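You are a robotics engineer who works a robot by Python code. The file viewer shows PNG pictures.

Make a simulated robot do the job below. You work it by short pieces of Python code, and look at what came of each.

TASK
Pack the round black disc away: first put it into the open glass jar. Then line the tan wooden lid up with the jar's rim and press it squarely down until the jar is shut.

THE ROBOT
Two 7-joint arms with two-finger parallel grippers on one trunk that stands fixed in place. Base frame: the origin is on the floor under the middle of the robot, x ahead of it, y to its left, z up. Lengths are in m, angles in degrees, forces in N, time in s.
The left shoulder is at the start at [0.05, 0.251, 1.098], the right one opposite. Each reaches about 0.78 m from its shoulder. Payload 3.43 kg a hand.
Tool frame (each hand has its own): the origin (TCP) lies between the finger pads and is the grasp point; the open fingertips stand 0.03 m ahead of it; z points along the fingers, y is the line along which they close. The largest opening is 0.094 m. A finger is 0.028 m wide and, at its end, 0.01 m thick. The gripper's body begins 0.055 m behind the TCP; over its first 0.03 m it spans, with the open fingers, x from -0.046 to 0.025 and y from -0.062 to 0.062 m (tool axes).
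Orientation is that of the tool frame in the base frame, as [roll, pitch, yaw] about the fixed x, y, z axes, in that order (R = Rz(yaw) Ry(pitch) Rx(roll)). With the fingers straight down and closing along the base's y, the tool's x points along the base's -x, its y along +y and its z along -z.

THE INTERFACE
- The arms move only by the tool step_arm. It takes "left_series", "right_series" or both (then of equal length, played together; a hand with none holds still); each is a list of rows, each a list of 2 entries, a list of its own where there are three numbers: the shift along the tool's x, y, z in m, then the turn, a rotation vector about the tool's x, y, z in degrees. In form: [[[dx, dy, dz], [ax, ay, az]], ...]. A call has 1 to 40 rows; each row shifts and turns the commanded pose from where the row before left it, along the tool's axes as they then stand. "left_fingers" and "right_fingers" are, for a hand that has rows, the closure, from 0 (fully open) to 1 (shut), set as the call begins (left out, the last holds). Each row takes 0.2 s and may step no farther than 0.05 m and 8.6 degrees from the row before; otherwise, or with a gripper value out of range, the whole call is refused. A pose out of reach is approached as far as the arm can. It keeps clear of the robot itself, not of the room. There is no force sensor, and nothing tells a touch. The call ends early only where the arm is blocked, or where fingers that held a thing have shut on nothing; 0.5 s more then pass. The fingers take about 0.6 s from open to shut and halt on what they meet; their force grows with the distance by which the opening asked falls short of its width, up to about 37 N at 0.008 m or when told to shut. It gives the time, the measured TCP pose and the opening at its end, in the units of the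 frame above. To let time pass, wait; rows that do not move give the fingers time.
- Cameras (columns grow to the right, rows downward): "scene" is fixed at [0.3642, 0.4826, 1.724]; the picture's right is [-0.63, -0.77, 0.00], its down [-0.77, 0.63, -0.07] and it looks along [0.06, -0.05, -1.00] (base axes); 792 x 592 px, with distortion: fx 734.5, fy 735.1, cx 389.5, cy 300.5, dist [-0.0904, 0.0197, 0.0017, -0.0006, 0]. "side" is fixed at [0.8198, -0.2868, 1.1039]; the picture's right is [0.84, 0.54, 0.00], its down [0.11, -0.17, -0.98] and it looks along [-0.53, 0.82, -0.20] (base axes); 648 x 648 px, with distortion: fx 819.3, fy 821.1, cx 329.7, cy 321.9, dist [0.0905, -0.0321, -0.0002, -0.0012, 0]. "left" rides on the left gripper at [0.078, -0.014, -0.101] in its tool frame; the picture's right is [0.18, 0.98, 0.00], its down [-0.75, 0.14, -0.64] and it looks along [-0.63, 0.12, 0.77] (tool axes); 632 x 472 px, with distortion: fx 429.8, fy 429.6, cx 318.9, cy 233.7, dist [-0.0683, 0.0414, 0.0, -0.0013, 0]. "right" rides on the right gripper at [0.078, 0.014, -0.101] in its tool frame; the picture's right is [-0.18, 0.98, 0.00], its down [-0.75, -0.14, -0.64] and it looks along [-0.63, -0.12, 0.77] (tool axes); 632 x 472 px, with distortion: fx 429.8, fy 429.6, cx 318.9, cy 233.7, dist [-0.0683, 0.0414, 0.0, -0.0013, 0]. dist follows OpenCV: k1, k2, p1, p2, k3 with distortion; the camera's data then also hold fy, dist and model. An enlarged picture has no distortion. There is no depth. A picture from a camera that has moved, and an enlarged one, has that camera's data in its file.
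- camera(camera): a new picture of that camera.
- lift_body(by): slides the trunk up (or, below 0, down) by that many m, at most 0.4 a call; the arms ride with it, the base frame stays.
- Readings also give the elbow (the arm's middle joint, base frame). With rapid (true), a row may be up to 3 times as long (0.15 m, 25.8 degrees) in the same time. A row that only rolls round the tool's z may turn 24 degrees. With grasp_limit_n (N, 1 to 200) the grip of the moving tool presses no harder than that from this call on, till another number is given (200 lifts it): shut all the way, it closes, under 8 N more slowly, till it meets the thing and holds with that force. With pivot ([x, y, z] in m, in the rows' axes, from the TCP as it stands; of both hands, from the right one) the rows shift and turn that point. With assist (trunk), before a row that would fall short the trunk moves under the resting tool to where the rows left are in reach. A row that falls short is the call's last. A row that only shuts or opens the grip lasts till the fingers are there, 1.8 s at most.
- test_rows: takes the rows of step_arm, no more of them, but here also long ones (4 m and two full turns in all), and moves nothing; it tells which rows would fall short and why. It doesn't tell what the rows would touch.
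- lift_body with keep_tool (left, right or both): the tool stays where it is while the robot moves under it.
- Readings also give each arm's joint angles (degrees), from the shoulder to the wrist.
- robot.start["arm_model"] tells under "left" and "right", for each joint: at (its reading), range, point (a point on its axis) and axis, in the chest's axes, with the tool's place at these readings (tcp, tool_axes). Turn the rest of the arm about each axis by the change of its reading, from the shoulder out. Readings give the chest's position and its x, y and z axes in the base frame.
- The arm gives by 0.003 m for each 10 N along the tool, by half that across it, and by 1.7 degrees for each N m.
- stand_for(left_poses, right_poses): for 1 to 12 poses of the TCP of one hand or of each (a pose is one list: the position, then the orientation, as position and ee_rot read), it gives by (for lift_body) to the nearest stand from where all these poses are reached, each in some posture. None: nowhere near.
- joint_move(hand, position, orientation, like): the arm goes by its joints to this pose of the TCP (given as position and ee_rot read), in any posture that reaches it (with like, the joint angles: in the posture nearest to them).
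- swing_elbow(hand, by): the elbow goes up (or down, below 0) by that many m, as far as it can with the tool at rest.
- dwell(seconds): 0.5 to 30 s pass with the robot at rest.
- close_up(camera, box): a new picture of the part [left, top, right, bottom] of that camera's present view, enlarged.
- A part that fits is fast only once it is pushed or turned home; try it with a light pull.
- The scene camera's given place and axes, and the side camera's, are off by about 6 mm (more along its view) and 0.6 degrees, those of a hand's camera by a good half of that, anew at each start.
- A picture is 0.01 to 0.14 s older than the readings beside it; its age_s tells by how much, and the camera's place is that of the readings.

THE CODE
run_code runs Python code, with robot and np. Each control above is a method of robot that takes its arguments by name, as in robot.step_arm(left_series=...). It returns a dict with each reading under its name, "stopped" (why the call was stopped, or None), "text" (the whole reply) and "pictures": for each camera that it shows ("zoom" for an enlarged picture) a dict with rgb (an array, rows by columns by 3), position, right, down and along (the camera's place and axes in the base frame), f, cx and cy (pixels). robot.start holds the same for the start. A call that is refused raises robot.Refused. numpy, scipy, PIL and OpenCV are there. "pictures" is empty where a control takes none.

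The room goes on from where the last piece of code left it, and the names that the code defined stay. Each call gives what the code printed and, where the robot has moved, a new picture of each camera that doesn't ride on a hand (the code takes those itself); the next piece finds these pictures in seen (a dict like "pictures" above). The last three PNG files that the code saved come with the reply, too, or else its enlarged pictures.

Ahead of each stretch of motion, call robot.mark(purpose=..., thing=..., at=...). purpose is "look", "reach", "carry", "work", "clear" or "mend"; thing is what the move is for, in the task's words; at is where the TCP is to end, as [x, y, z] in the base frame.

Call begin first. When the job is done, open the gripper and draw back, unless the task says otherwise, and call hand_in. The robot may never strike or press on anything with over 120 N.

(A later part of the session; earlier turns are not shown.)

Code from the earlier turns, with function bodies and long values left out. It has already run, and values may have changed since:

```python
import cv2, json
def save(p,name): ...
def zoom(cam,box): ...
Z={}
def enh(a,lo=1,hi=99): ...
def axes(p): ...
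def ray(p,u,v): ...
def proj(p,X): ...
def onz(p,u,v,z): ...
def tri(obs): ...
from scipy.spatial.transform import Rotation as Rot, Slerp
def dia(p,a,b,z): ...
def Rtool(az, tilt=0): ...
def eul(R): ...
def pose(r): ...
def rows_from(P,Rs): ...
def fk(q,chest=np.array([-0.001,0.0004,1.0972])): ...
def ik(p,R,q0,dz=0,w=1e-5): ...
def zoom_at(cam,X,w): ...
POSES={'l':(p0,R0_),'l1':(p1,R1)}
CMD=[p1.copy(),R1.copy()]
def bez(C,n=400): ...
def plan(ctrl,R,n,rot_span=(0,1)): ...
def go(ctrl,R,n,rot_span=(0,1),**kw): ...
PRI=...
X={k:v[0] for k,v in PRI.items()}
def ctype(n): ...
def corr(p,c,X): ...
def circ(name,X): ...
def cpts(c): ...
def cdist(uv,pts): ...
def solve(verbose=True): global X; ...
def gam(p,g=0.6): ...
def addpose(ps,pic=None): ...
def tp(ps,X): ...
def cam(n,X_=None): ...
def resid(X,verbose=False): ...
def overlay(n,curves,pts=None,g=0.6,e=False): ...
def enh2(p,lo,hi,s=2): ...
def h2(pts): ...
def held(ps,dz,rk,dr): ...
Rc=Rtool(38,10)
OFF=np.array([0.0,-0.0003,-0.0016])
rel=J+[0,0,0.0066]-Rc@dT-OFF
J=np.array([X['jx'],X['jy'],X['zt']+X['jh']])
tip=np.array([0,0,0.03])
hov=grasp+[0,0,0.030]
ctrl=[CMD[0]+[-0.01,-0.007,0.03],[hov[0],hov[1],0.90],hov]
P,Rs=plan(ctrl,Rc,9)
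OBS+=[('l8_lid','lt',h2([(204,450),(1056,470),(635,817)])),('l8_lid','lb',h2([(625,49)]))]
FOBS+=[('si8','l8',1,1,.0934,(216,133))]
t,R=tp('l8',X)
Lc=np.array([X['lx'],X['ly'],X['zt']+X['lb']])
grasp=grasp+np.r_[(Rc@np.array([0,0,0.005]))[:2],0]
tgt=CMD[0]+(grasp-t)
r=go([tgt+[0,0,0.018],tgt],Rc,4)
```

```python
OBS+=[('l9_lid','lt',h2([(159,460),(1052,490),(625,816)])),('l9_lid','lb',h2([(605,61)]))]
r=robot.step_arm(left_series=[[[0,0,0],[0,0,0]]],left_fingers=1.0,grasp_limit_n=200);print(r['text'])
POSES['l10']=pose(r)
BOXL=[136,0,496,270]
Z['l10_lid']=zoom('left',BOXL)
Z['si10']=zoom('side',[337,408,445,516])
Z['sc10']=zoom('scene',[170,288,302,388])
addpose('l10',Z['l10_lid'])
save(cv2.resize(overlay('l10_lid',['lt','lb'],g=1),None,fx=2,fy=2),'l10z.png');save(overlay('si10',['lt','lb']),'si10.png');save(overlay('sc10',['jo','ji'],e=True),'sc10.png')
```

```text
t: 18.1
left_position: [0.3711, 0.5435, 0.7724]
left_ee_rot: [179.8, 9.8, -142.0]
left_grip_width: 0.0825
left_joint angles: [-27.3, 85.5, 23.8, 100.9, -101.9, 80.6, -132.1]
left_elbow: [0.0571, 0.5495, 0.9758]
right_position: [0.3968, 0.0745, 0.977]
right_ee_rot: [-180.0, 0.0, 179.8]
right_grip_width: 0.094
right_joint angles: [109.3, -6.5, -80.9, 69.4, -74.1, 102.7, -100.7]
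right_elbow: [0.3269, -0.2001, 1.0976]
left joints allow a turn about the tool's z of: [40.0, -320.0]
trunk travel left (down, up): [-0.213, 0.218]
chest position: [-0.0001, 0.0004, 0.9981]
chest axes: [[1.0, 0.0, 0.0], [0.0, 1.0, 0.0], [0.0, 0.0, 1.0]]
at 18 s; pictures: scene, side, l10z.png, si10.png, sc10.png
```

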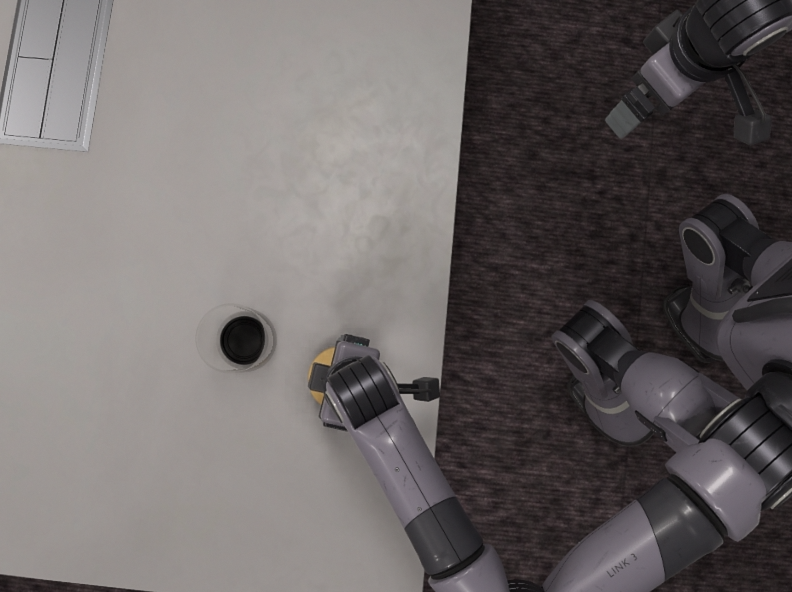

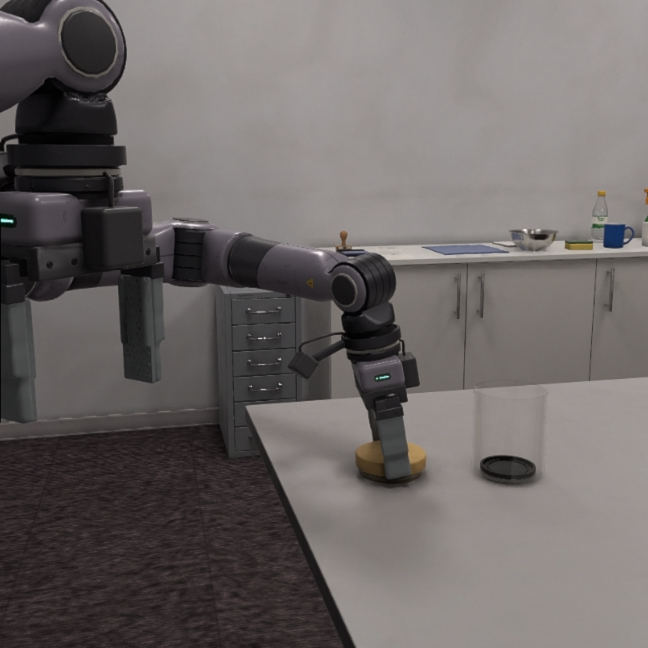

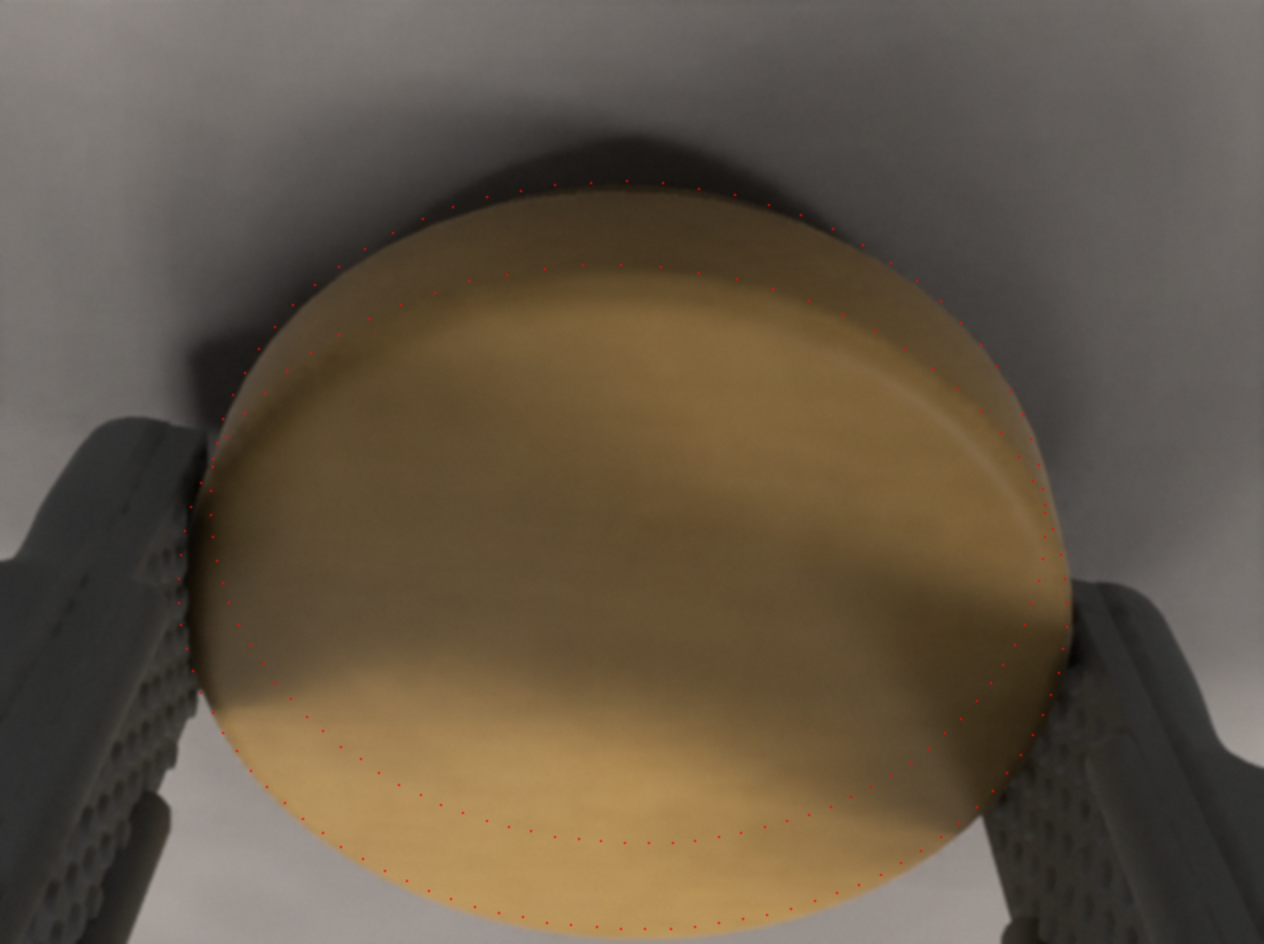

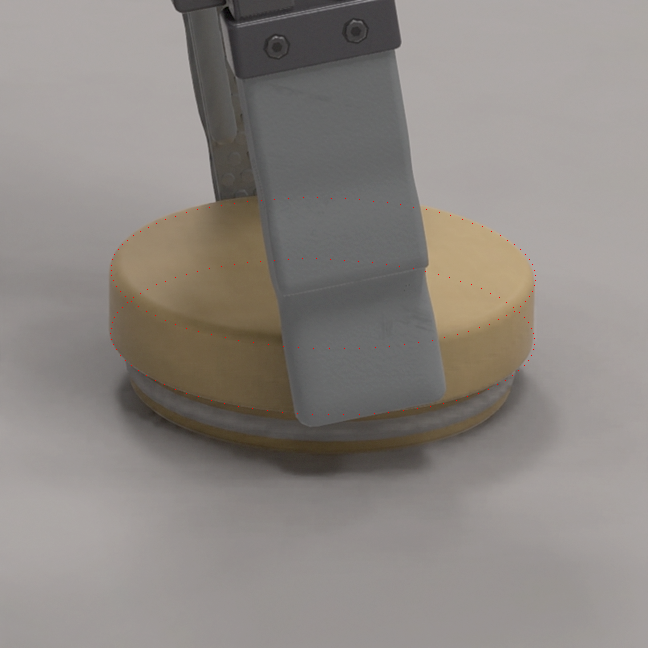

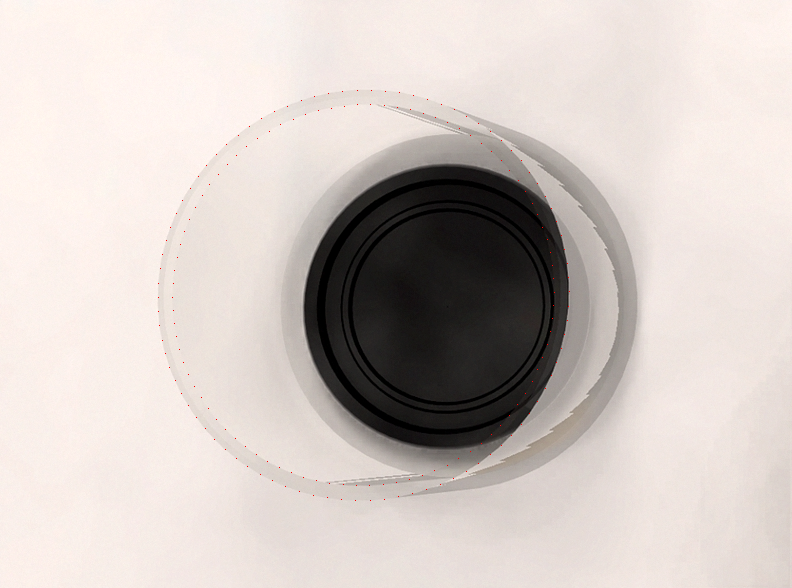

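```python
import io,contextlib
def qsolve():
    with contextlib.redirect_stdout(io.StringIO()): solve(False)
qsolve()
t9,R9=tp('l9',X);Lc=np.array([X['lx'],X['ly'],X['zt']+X['lb']]);J=np.array([X['jx'],X['jy'],X['zt']+X['jh']])
lT=R9.T@(Lc-t9);print('lid cap underside centre in tool',lT,'true-cmd',t9-CMD[0]);lT[1]=0
OFF=np.array([-0.0003,0.0,-0.0018])
seat=J-Rc@lT
hov=seat+[0,0,0.0095+0.010]-OFF
ctrl=[CMD[0]+[0,0,0.11],CMD[0]+[0.02,0.012,0.145],hov+[-0.02,-0.012,0.03],hov]
P,Rs=plan(ctrl,Rc,12)
for p,R in zip(P,Rs):
    d=p+OFF+R@lT-J;print(p,round(np.hypot(*d[:2]),3),round(d[2]-0.0095,3))
t=robot.test_rows(left_series=rows_from(P+[seat-[0,0,0.02]],Rs+[Rc]))['text'];print(t)
```

```text
lid cap underside centre in tool [ 0.0029 -0.0011  0.0334] true-cmd [ 0.0005  0.0004 -0.0019]
[0.3716 0.5433 0.7746] 0.14 -0.103
[0.3716 0.5433 0.7793] 0.14 -0.098
[0.3718 0.5434 0.7924] 0.14 -0.085
[0.3728 0.544  0.8121] 0.139 -0.065
[0.3756 0.5457 0.8366] 0.135 -0.041
[0.3827 0.5498 0.8634] 0.127 -0.014
[0.3974 0.5581 0.8877] 0.11 0.01
[0.4196 0.5706 0.9027] 0.085 0.025
[0.4436 0.5842 0.9073] 0.057 0.03
[0.4651 0.5963 0.9048] 0.033 0.027
[0.4813 0.6055 0.8984] 0.014 0.021
[0.4906 0.6109 0.8911] 0.003 0.013
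[0.4933 0.6125 0.8876] 0.0 0.01
every row is in reach
at 18 s; pictures: scene, side
```

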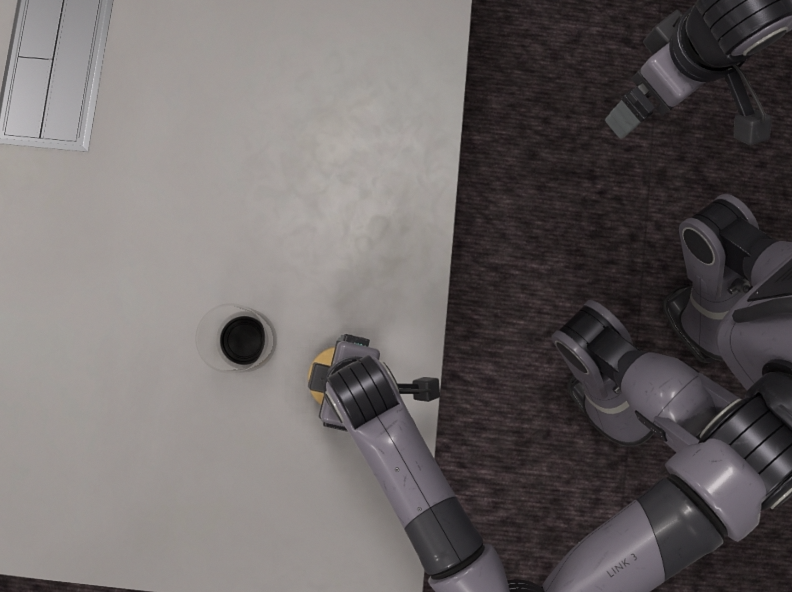

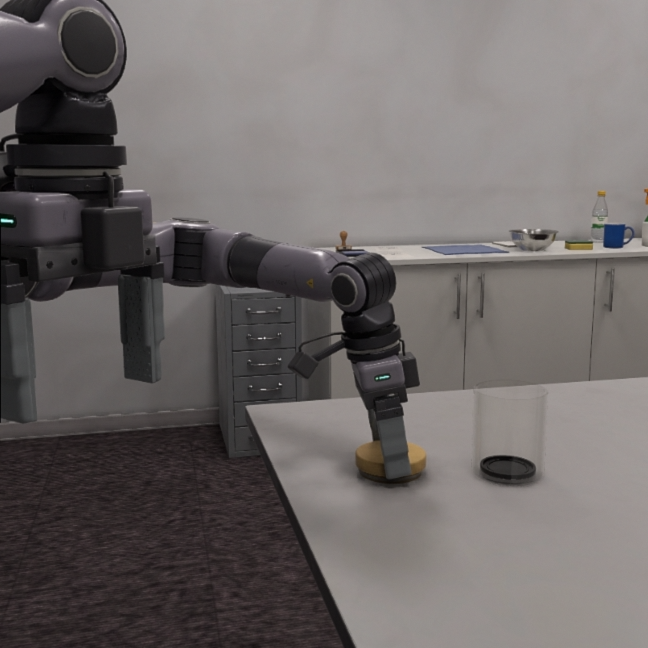

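```python
robot.mark(purpose='carry',thing='tan wooden lid',at=(seat+[0,0,0.008]).tolist())
r=go(ctrl,Rc,12)
def shots(k):
    POSES['l%d'%k]=pose(r)
    Z['l%d_lid'%k]=zoom('left',BOXL)
    Z['si%d'%k]=zoom('side',[456,336,564,444])
    addpose('l%d'%k,Z['l%d_lid'%k])
shots(11)
t,R=tp('l11',X);print('lid-J',t+R@lT-J)
save(cv2.resize(overlay('l11_lid',['jo','ji','jb'],e=True),None,fx=2,fy=2),'a.png');save(cv2.resize(overlay('si11',['jo'],g=0.8),None,fx=2,fy=2),'b.png')
```

```text
t 21.0 stopped None pos [0.4926 0.6113 0.8861] err [-0.0007 -0.0012 -0.0015] rot err [0.02 0.14 0.02] grip 0.0825 q [-53.9, 121.9, 38.0, 52.1, -67.2, 77.0, -156.9] chest [-0.0001, 0.0004, 0.9986]
lid-J [ 0.0001 -0.0011  0.0199]
at 21 s; pictures: scene, side, a.png, b.png
```

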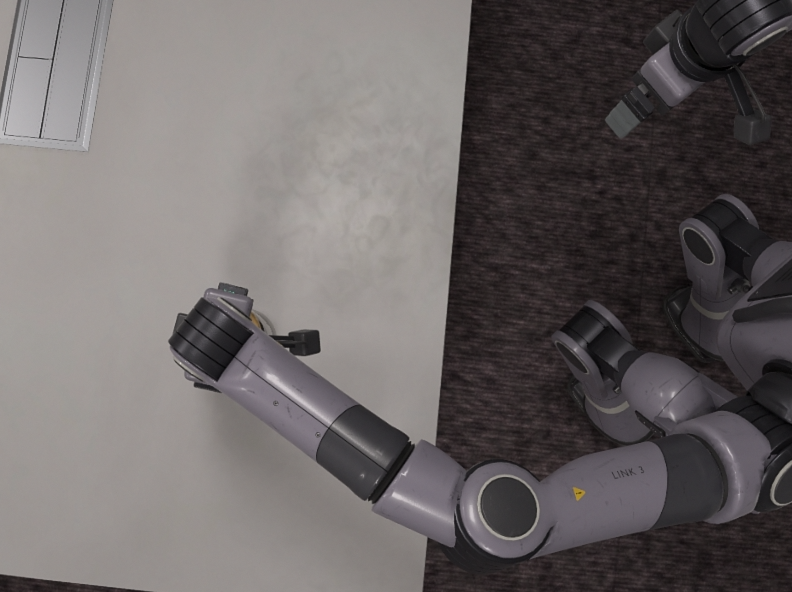

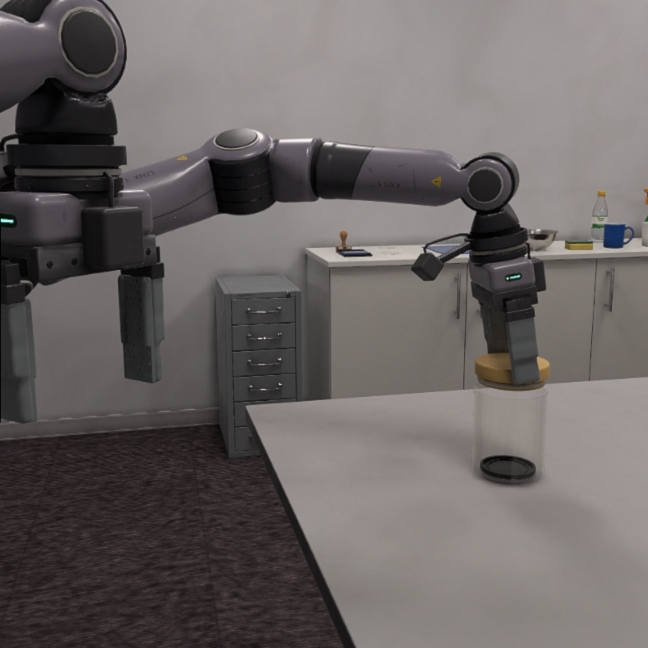

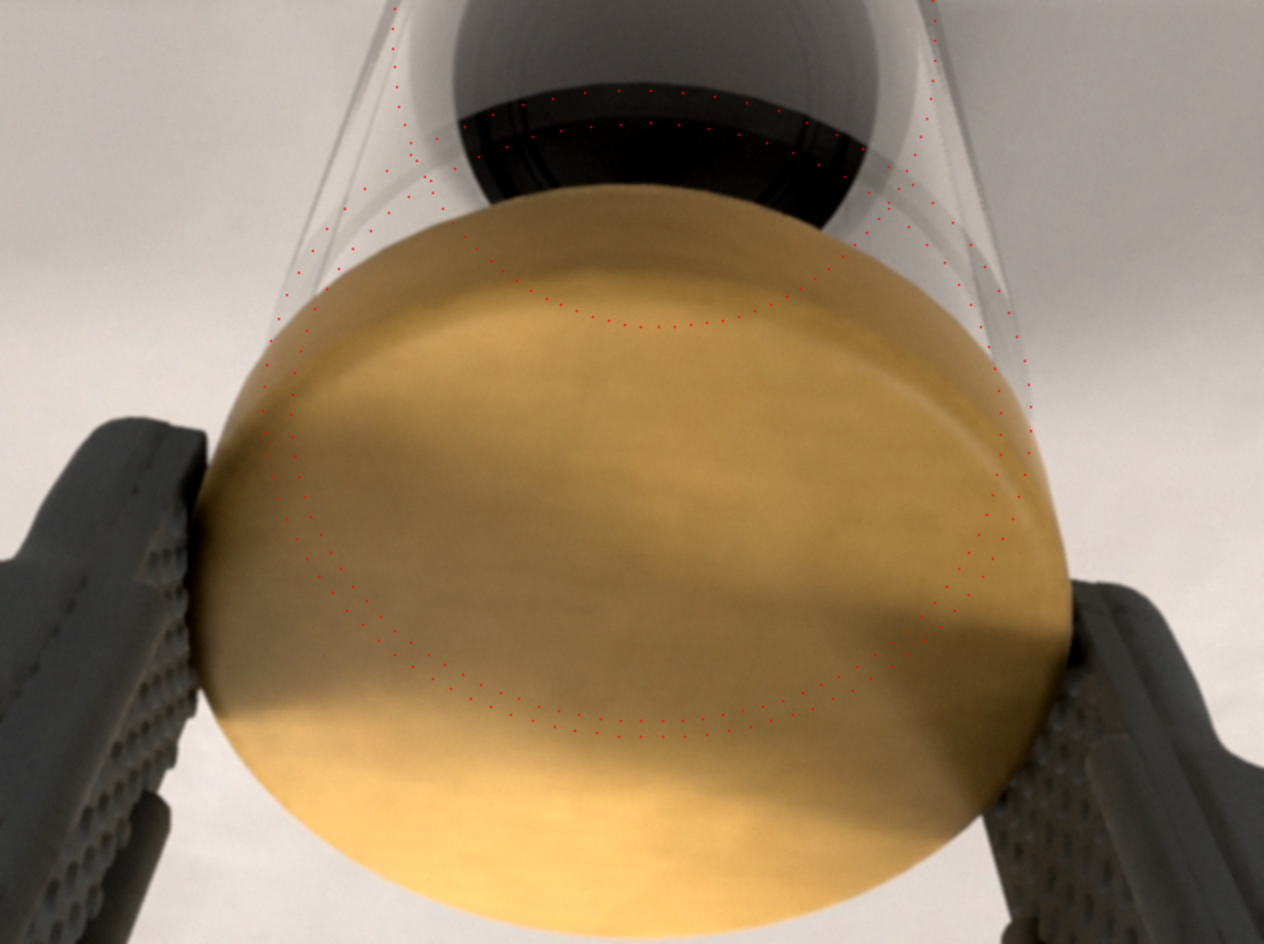

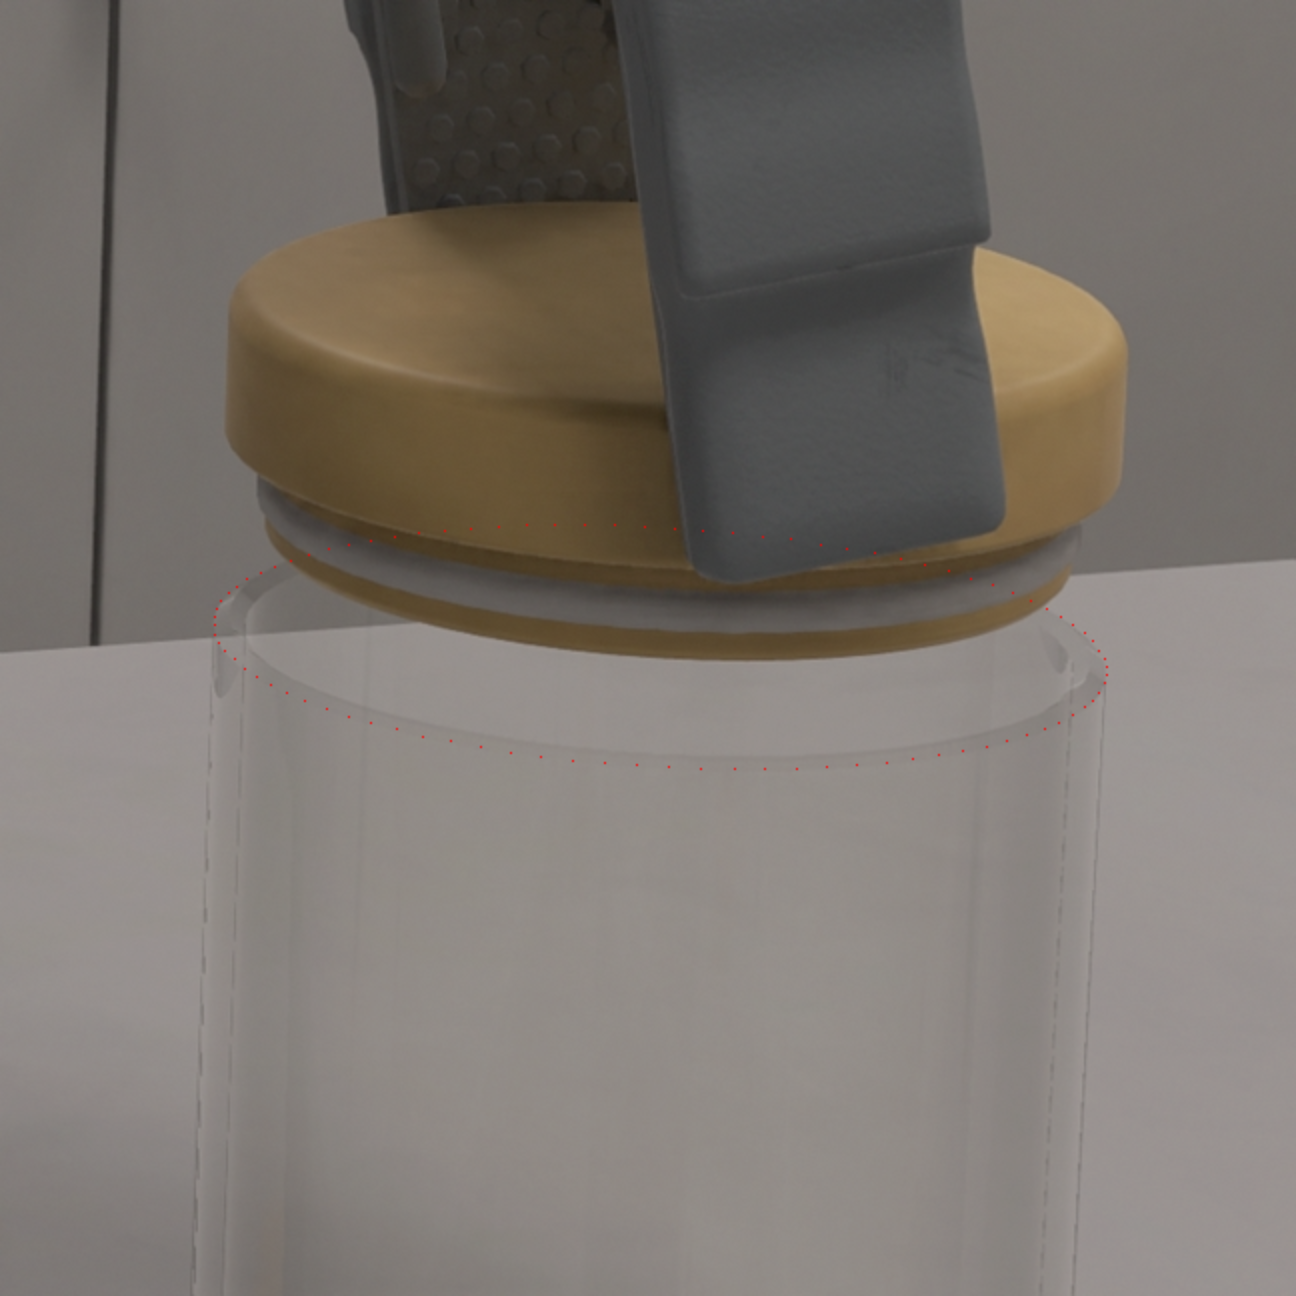

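```python
for k,v in dict(ax=(J[0],.003),ay=(J[1],.003),az=(J[2]+.02,.003),arx=(0,1.),ary=(0,2.)).items(): PRI[k]=v;X[k]=v[0]
def lidc(kind,pre='a'):
    def f(X):
        z,rr={'b':(0,X['lr']),'t':(X['lh']-X['lb'],X['lr']),'p':(-X['lb'],X['lpr'])}[kind]
        return Rot.from_rotvec([X[pre+'rx'],X[pre+'ry'],0],degrees=True).apply(cpts((0,0,z,rr)))+[X[pre+'x'],X[pre+'y'],X[pre+'z']]
    return f
OBS+=[('l11_lid',lidc('b'),h2([(640,183),(490,204),(822,230),(330,288),(985,352)])),('l11_lid',lidc('t'),h2([(640,937),(300,821),(900,877),(1072,600)])),
('l11_lid','jo',h2([(640,82),(460,119),(868,146),(269,340),(1028,385)])),
('si11',lidc('b'),h2([(226,435),(1122,480),(450,544),(640,567),(1040,533)])),('si11',lidc('t'),h2([(229,305),(1127,355)])),
('si11',lidc('p'),h2([(740,660),(480,635),(1000,629),(265,522),(1071,572)])),('si11','jo',h2([(214,622),(1107,670),(735,769)]))]
f=io.StringIO()
with contextlib.redirect_stdout(f): solve(True)
print('\n'.join(l for l in f.getvalue().split('\n') if '11' in l[:5]))
J=np.array([X['jx'],X['jy'],X['zt']+X['jh']]);A=np.array([X['ax'],X['ay'],X['az']])
print('lid-J',A-J,'tilt',X['arx'],X['ary'],'plug r',X['lpr'],'len',X['lb'],'jar in',X['jri'])
t,R=tp('l11',X);print(t-CMD[0],R.T@(A-t))
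save(cv2.resize(overlay('l11_lid',['jo','ji',lidc('b')(X),lidc('t')(X)],e=True),None,fx=2,fy=2),'a.png');save(cv2.resize(overlay('si11',['jo',lidc('b')(X),lidc('p')(X)],g=0.8),None,fx=2,fy=2),'b.png')
```

```text
l11_lid  [-2.7 -0.3  0.4  1.5  0.5]
l11_lid  [ 0.1 -1.1 -0.5 -0.2]
l11_lid jo [-0.3 -0.5 -0.   0.5  0.4]
si11  [-0.  -0.7 -0.5  0.   1.4]
si11  [-0.5 -2. ]
si11  [-0.2  0.5 -0.9 -0.6  0.9]
si11 jo [ 0.  -0.3  0.1]
lid-J [ 0.0007 -0.0003  0.0199] tilt 0.7777590364030331 0.02287573787804164 plug r 0.03838014987375309 len 0.00984434466045997 jar in 0.039475114592032505
[ 0.0002 -0.0007 -0.0015] [0.0026 0.0001 0.0333]
at 21 s; pictures: a.png, b.png
```

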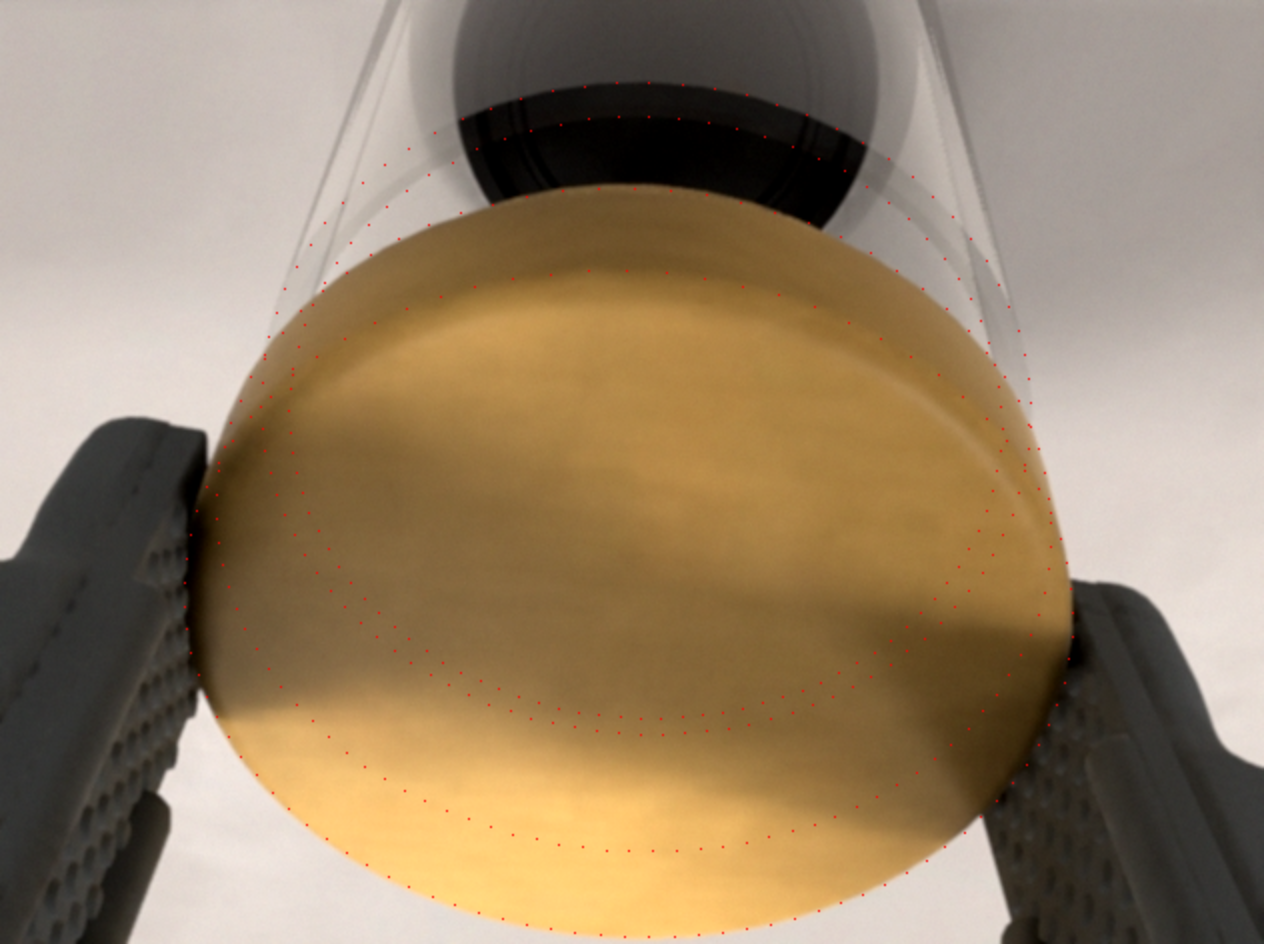

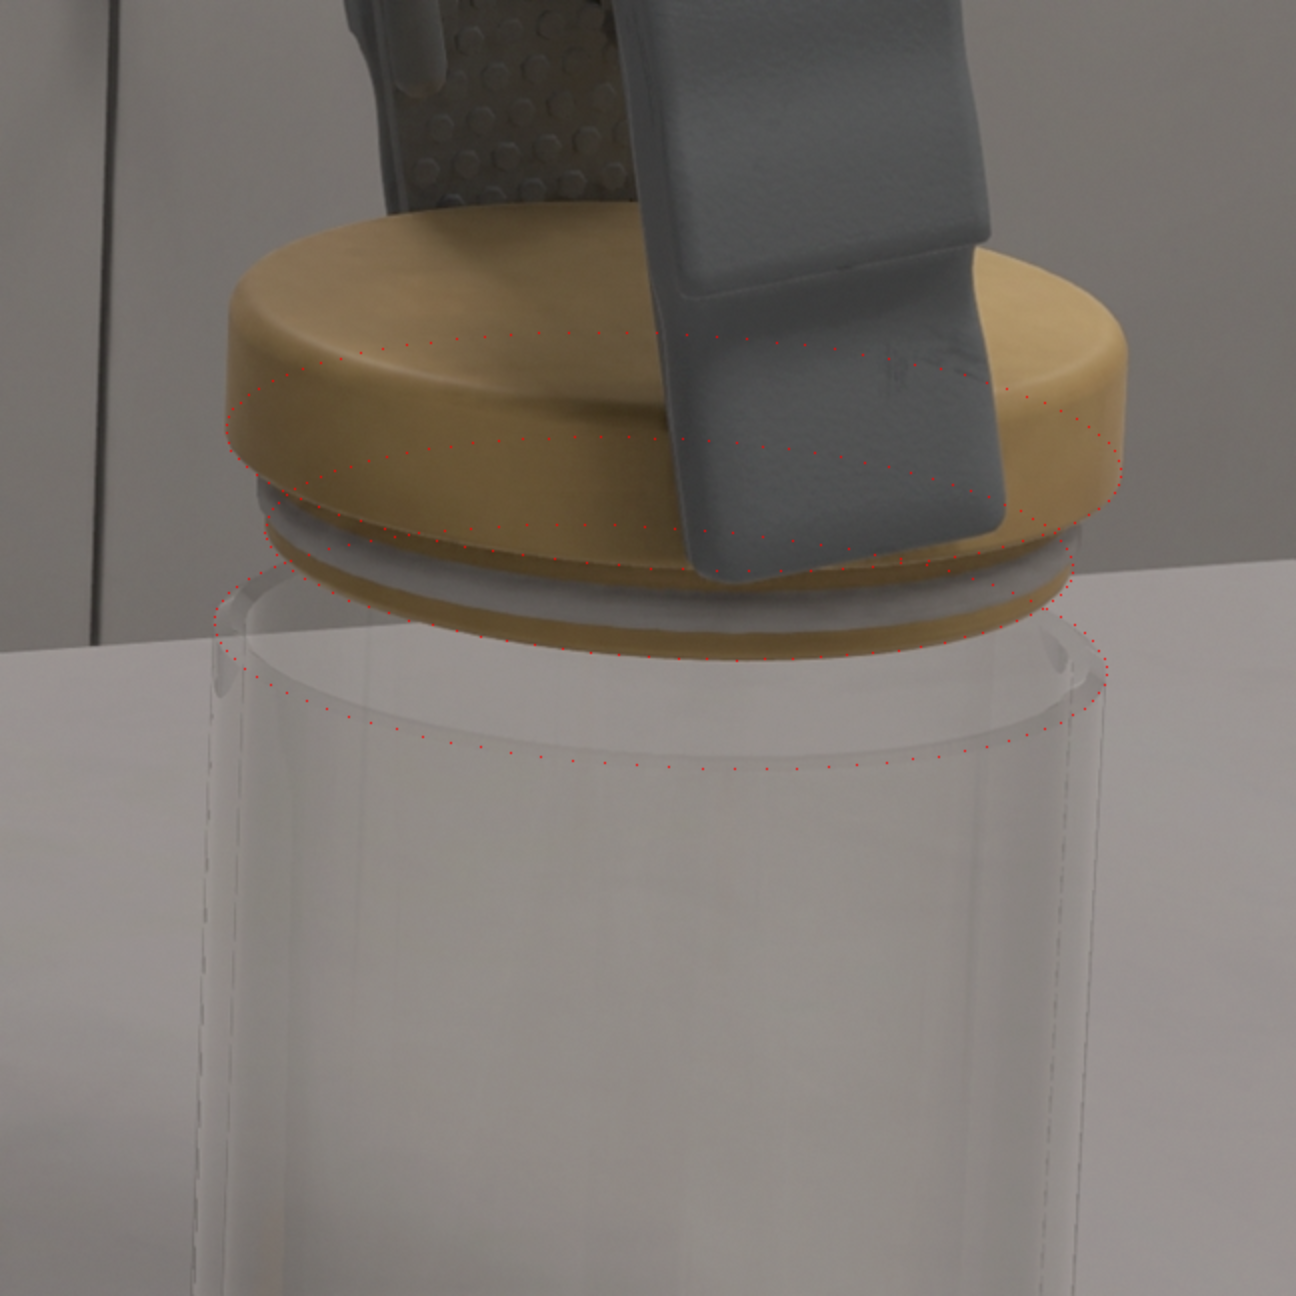

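```python
tgt=CMD[0]+np.array([-0.0007,0.0003,-0.0145])
r=go([tgt+[0,0,0.009],tgt],Rc,4)
shots(12)
t,R=tp('l12',X);print('lid-J',t+R@lT-J)
save(cv2.resize(overlay('l12_lid',['jo','jb'],e=True),None,fx=2,fy=2),'a.png');save(cv2.resize(overlay('si12',['jo'],g=0.8),None,fx=2,fy=2),'b.png')
```

```text
t 22.0 stopped None pos [0.4904 0.6112 0.8702] err [-0.0022 -0.0016 -0.0029] rot err [0.03 0.28 0.03] grip 0.0825 q [-54.9, 121.0, 37.4, 53.4, -67.4, 75.0, -156.3] chest [-0.0001, 0.0005, 0.9986]
lid-J [-0.002  -0.0002  0.0042]
at 22 s; pictures: scene, side, a.png, b.png
```

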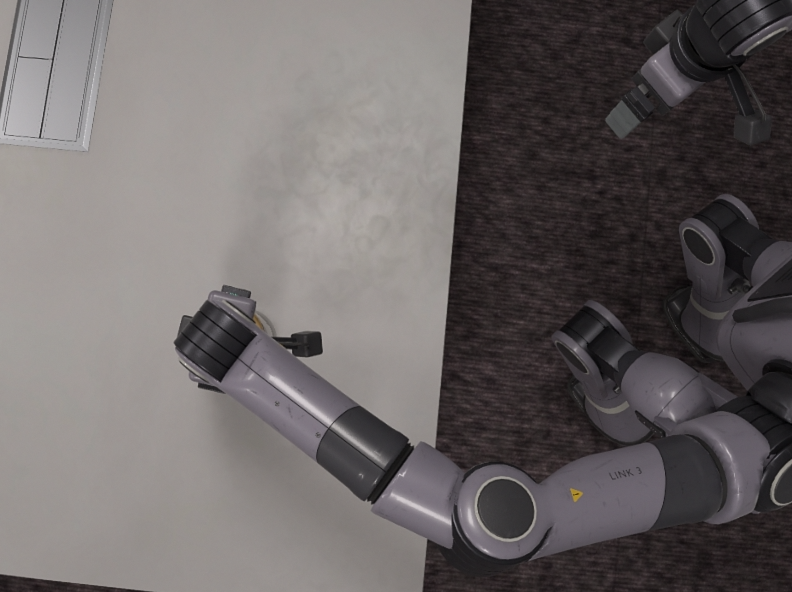

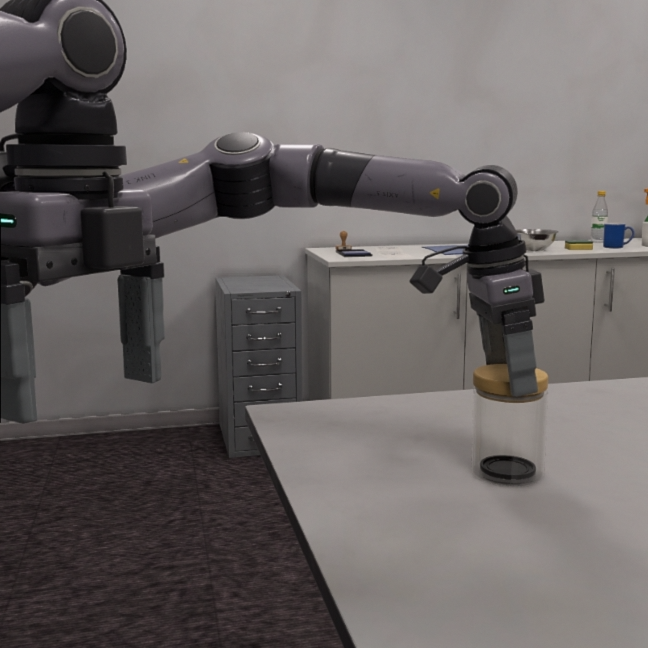

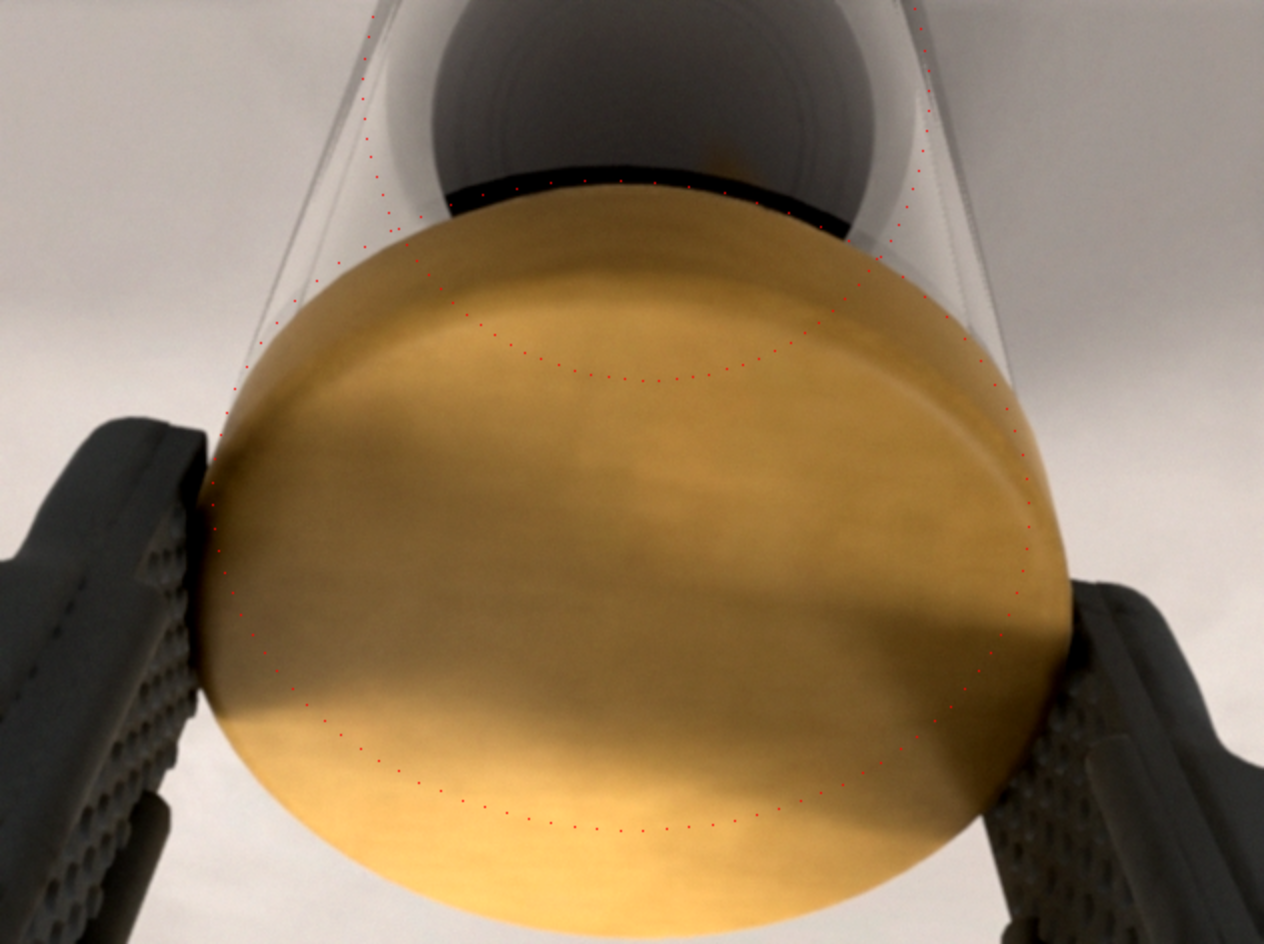

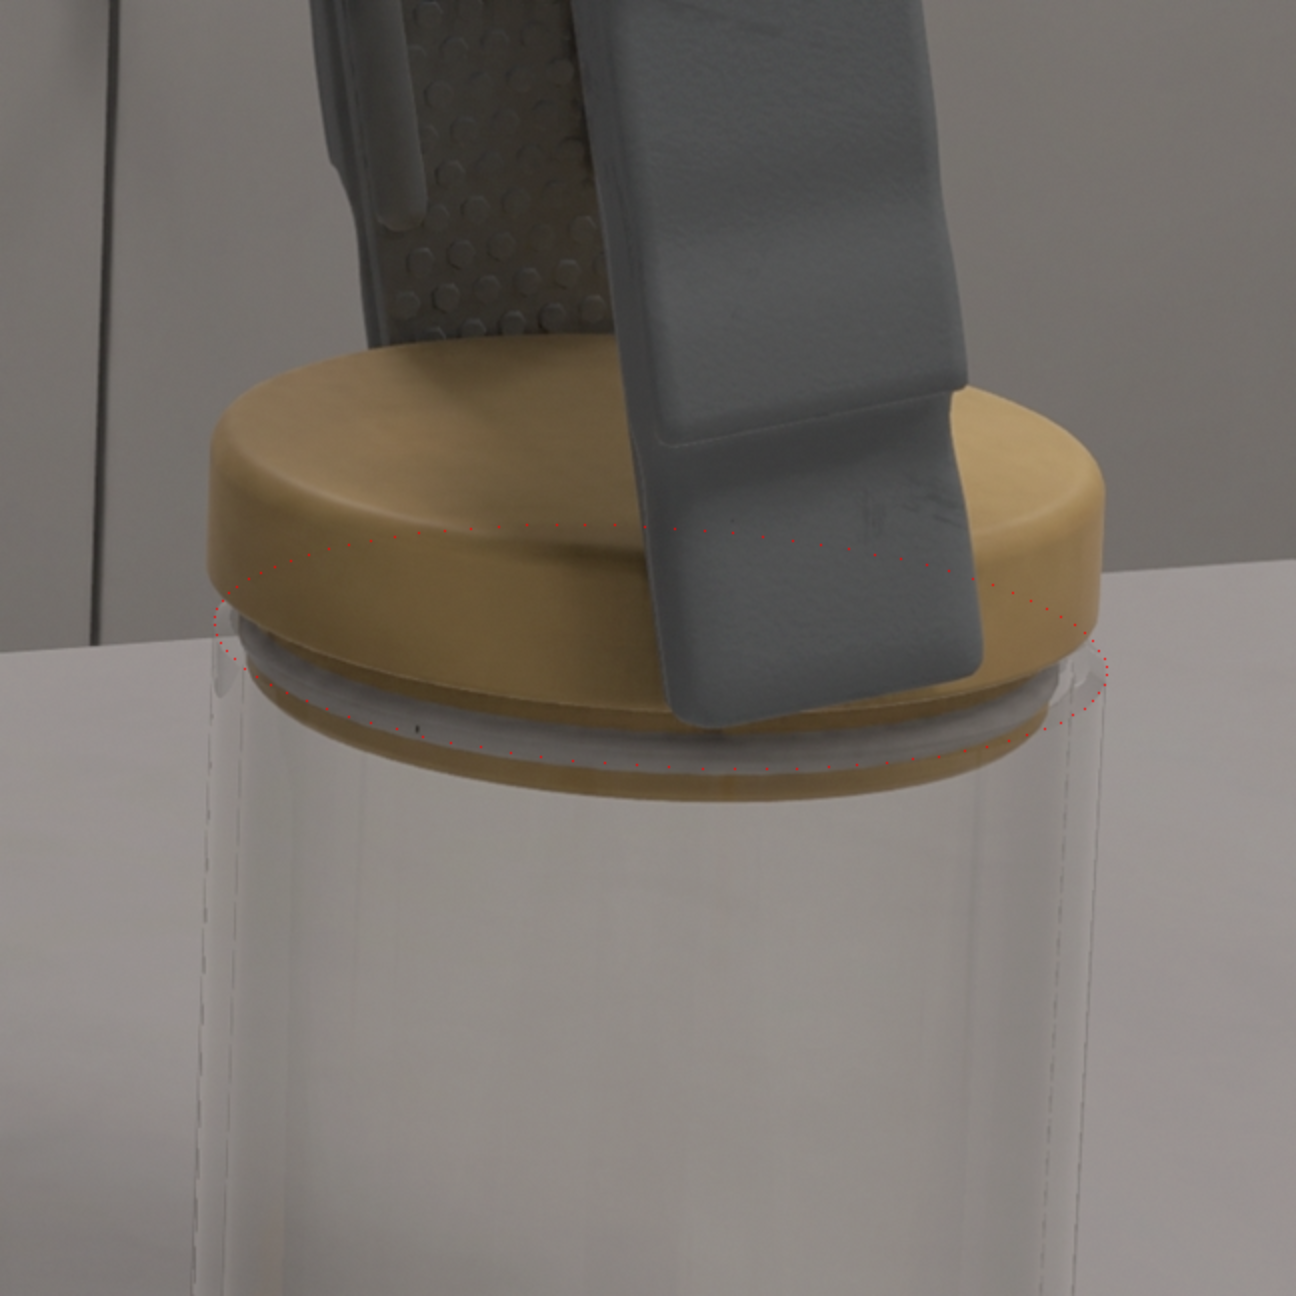

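```python
robot.mark(purpose='work',thing='tan wooden lid',at=seat.tolist())
base=CMD[0]+np.array([0.0007,0.0002,-0.006])   # command at which the cap just meets the rim
tgt=base+np.array([0.0005,0.0004,-0.009])
r=go([base+[0,0,0.003],tgt],Rc,7)
shots(13)
t,R=tp('l13',X);print('lid-J',t+R@lT-J)
save(cv2.resize(overlay('l13_lid',['jo','jb'],e=True),None,fx=2,fy=2),'a.png');save(cv2.resize(overlay('si13',['jo'],g=0.8),None,fx=2,fy=2),'b.png')
```

```text
t 23.7 stopped None pos [0.4917 0.6114 0.8674] err [-0.0021 -0.002   0.0093] rot err [ 0.14 -0.02  0.02] grip 0.0825 q [-56.0, 121.2, 37.4, 53.1, -67.0, 74.0, -156.4] chest [-0.0011, -0.0017, 0.9985]
lid-J [-0.0002 -0.0007  0.0006]
at 24 s; pictures: scene, side, a.png, b.png
```

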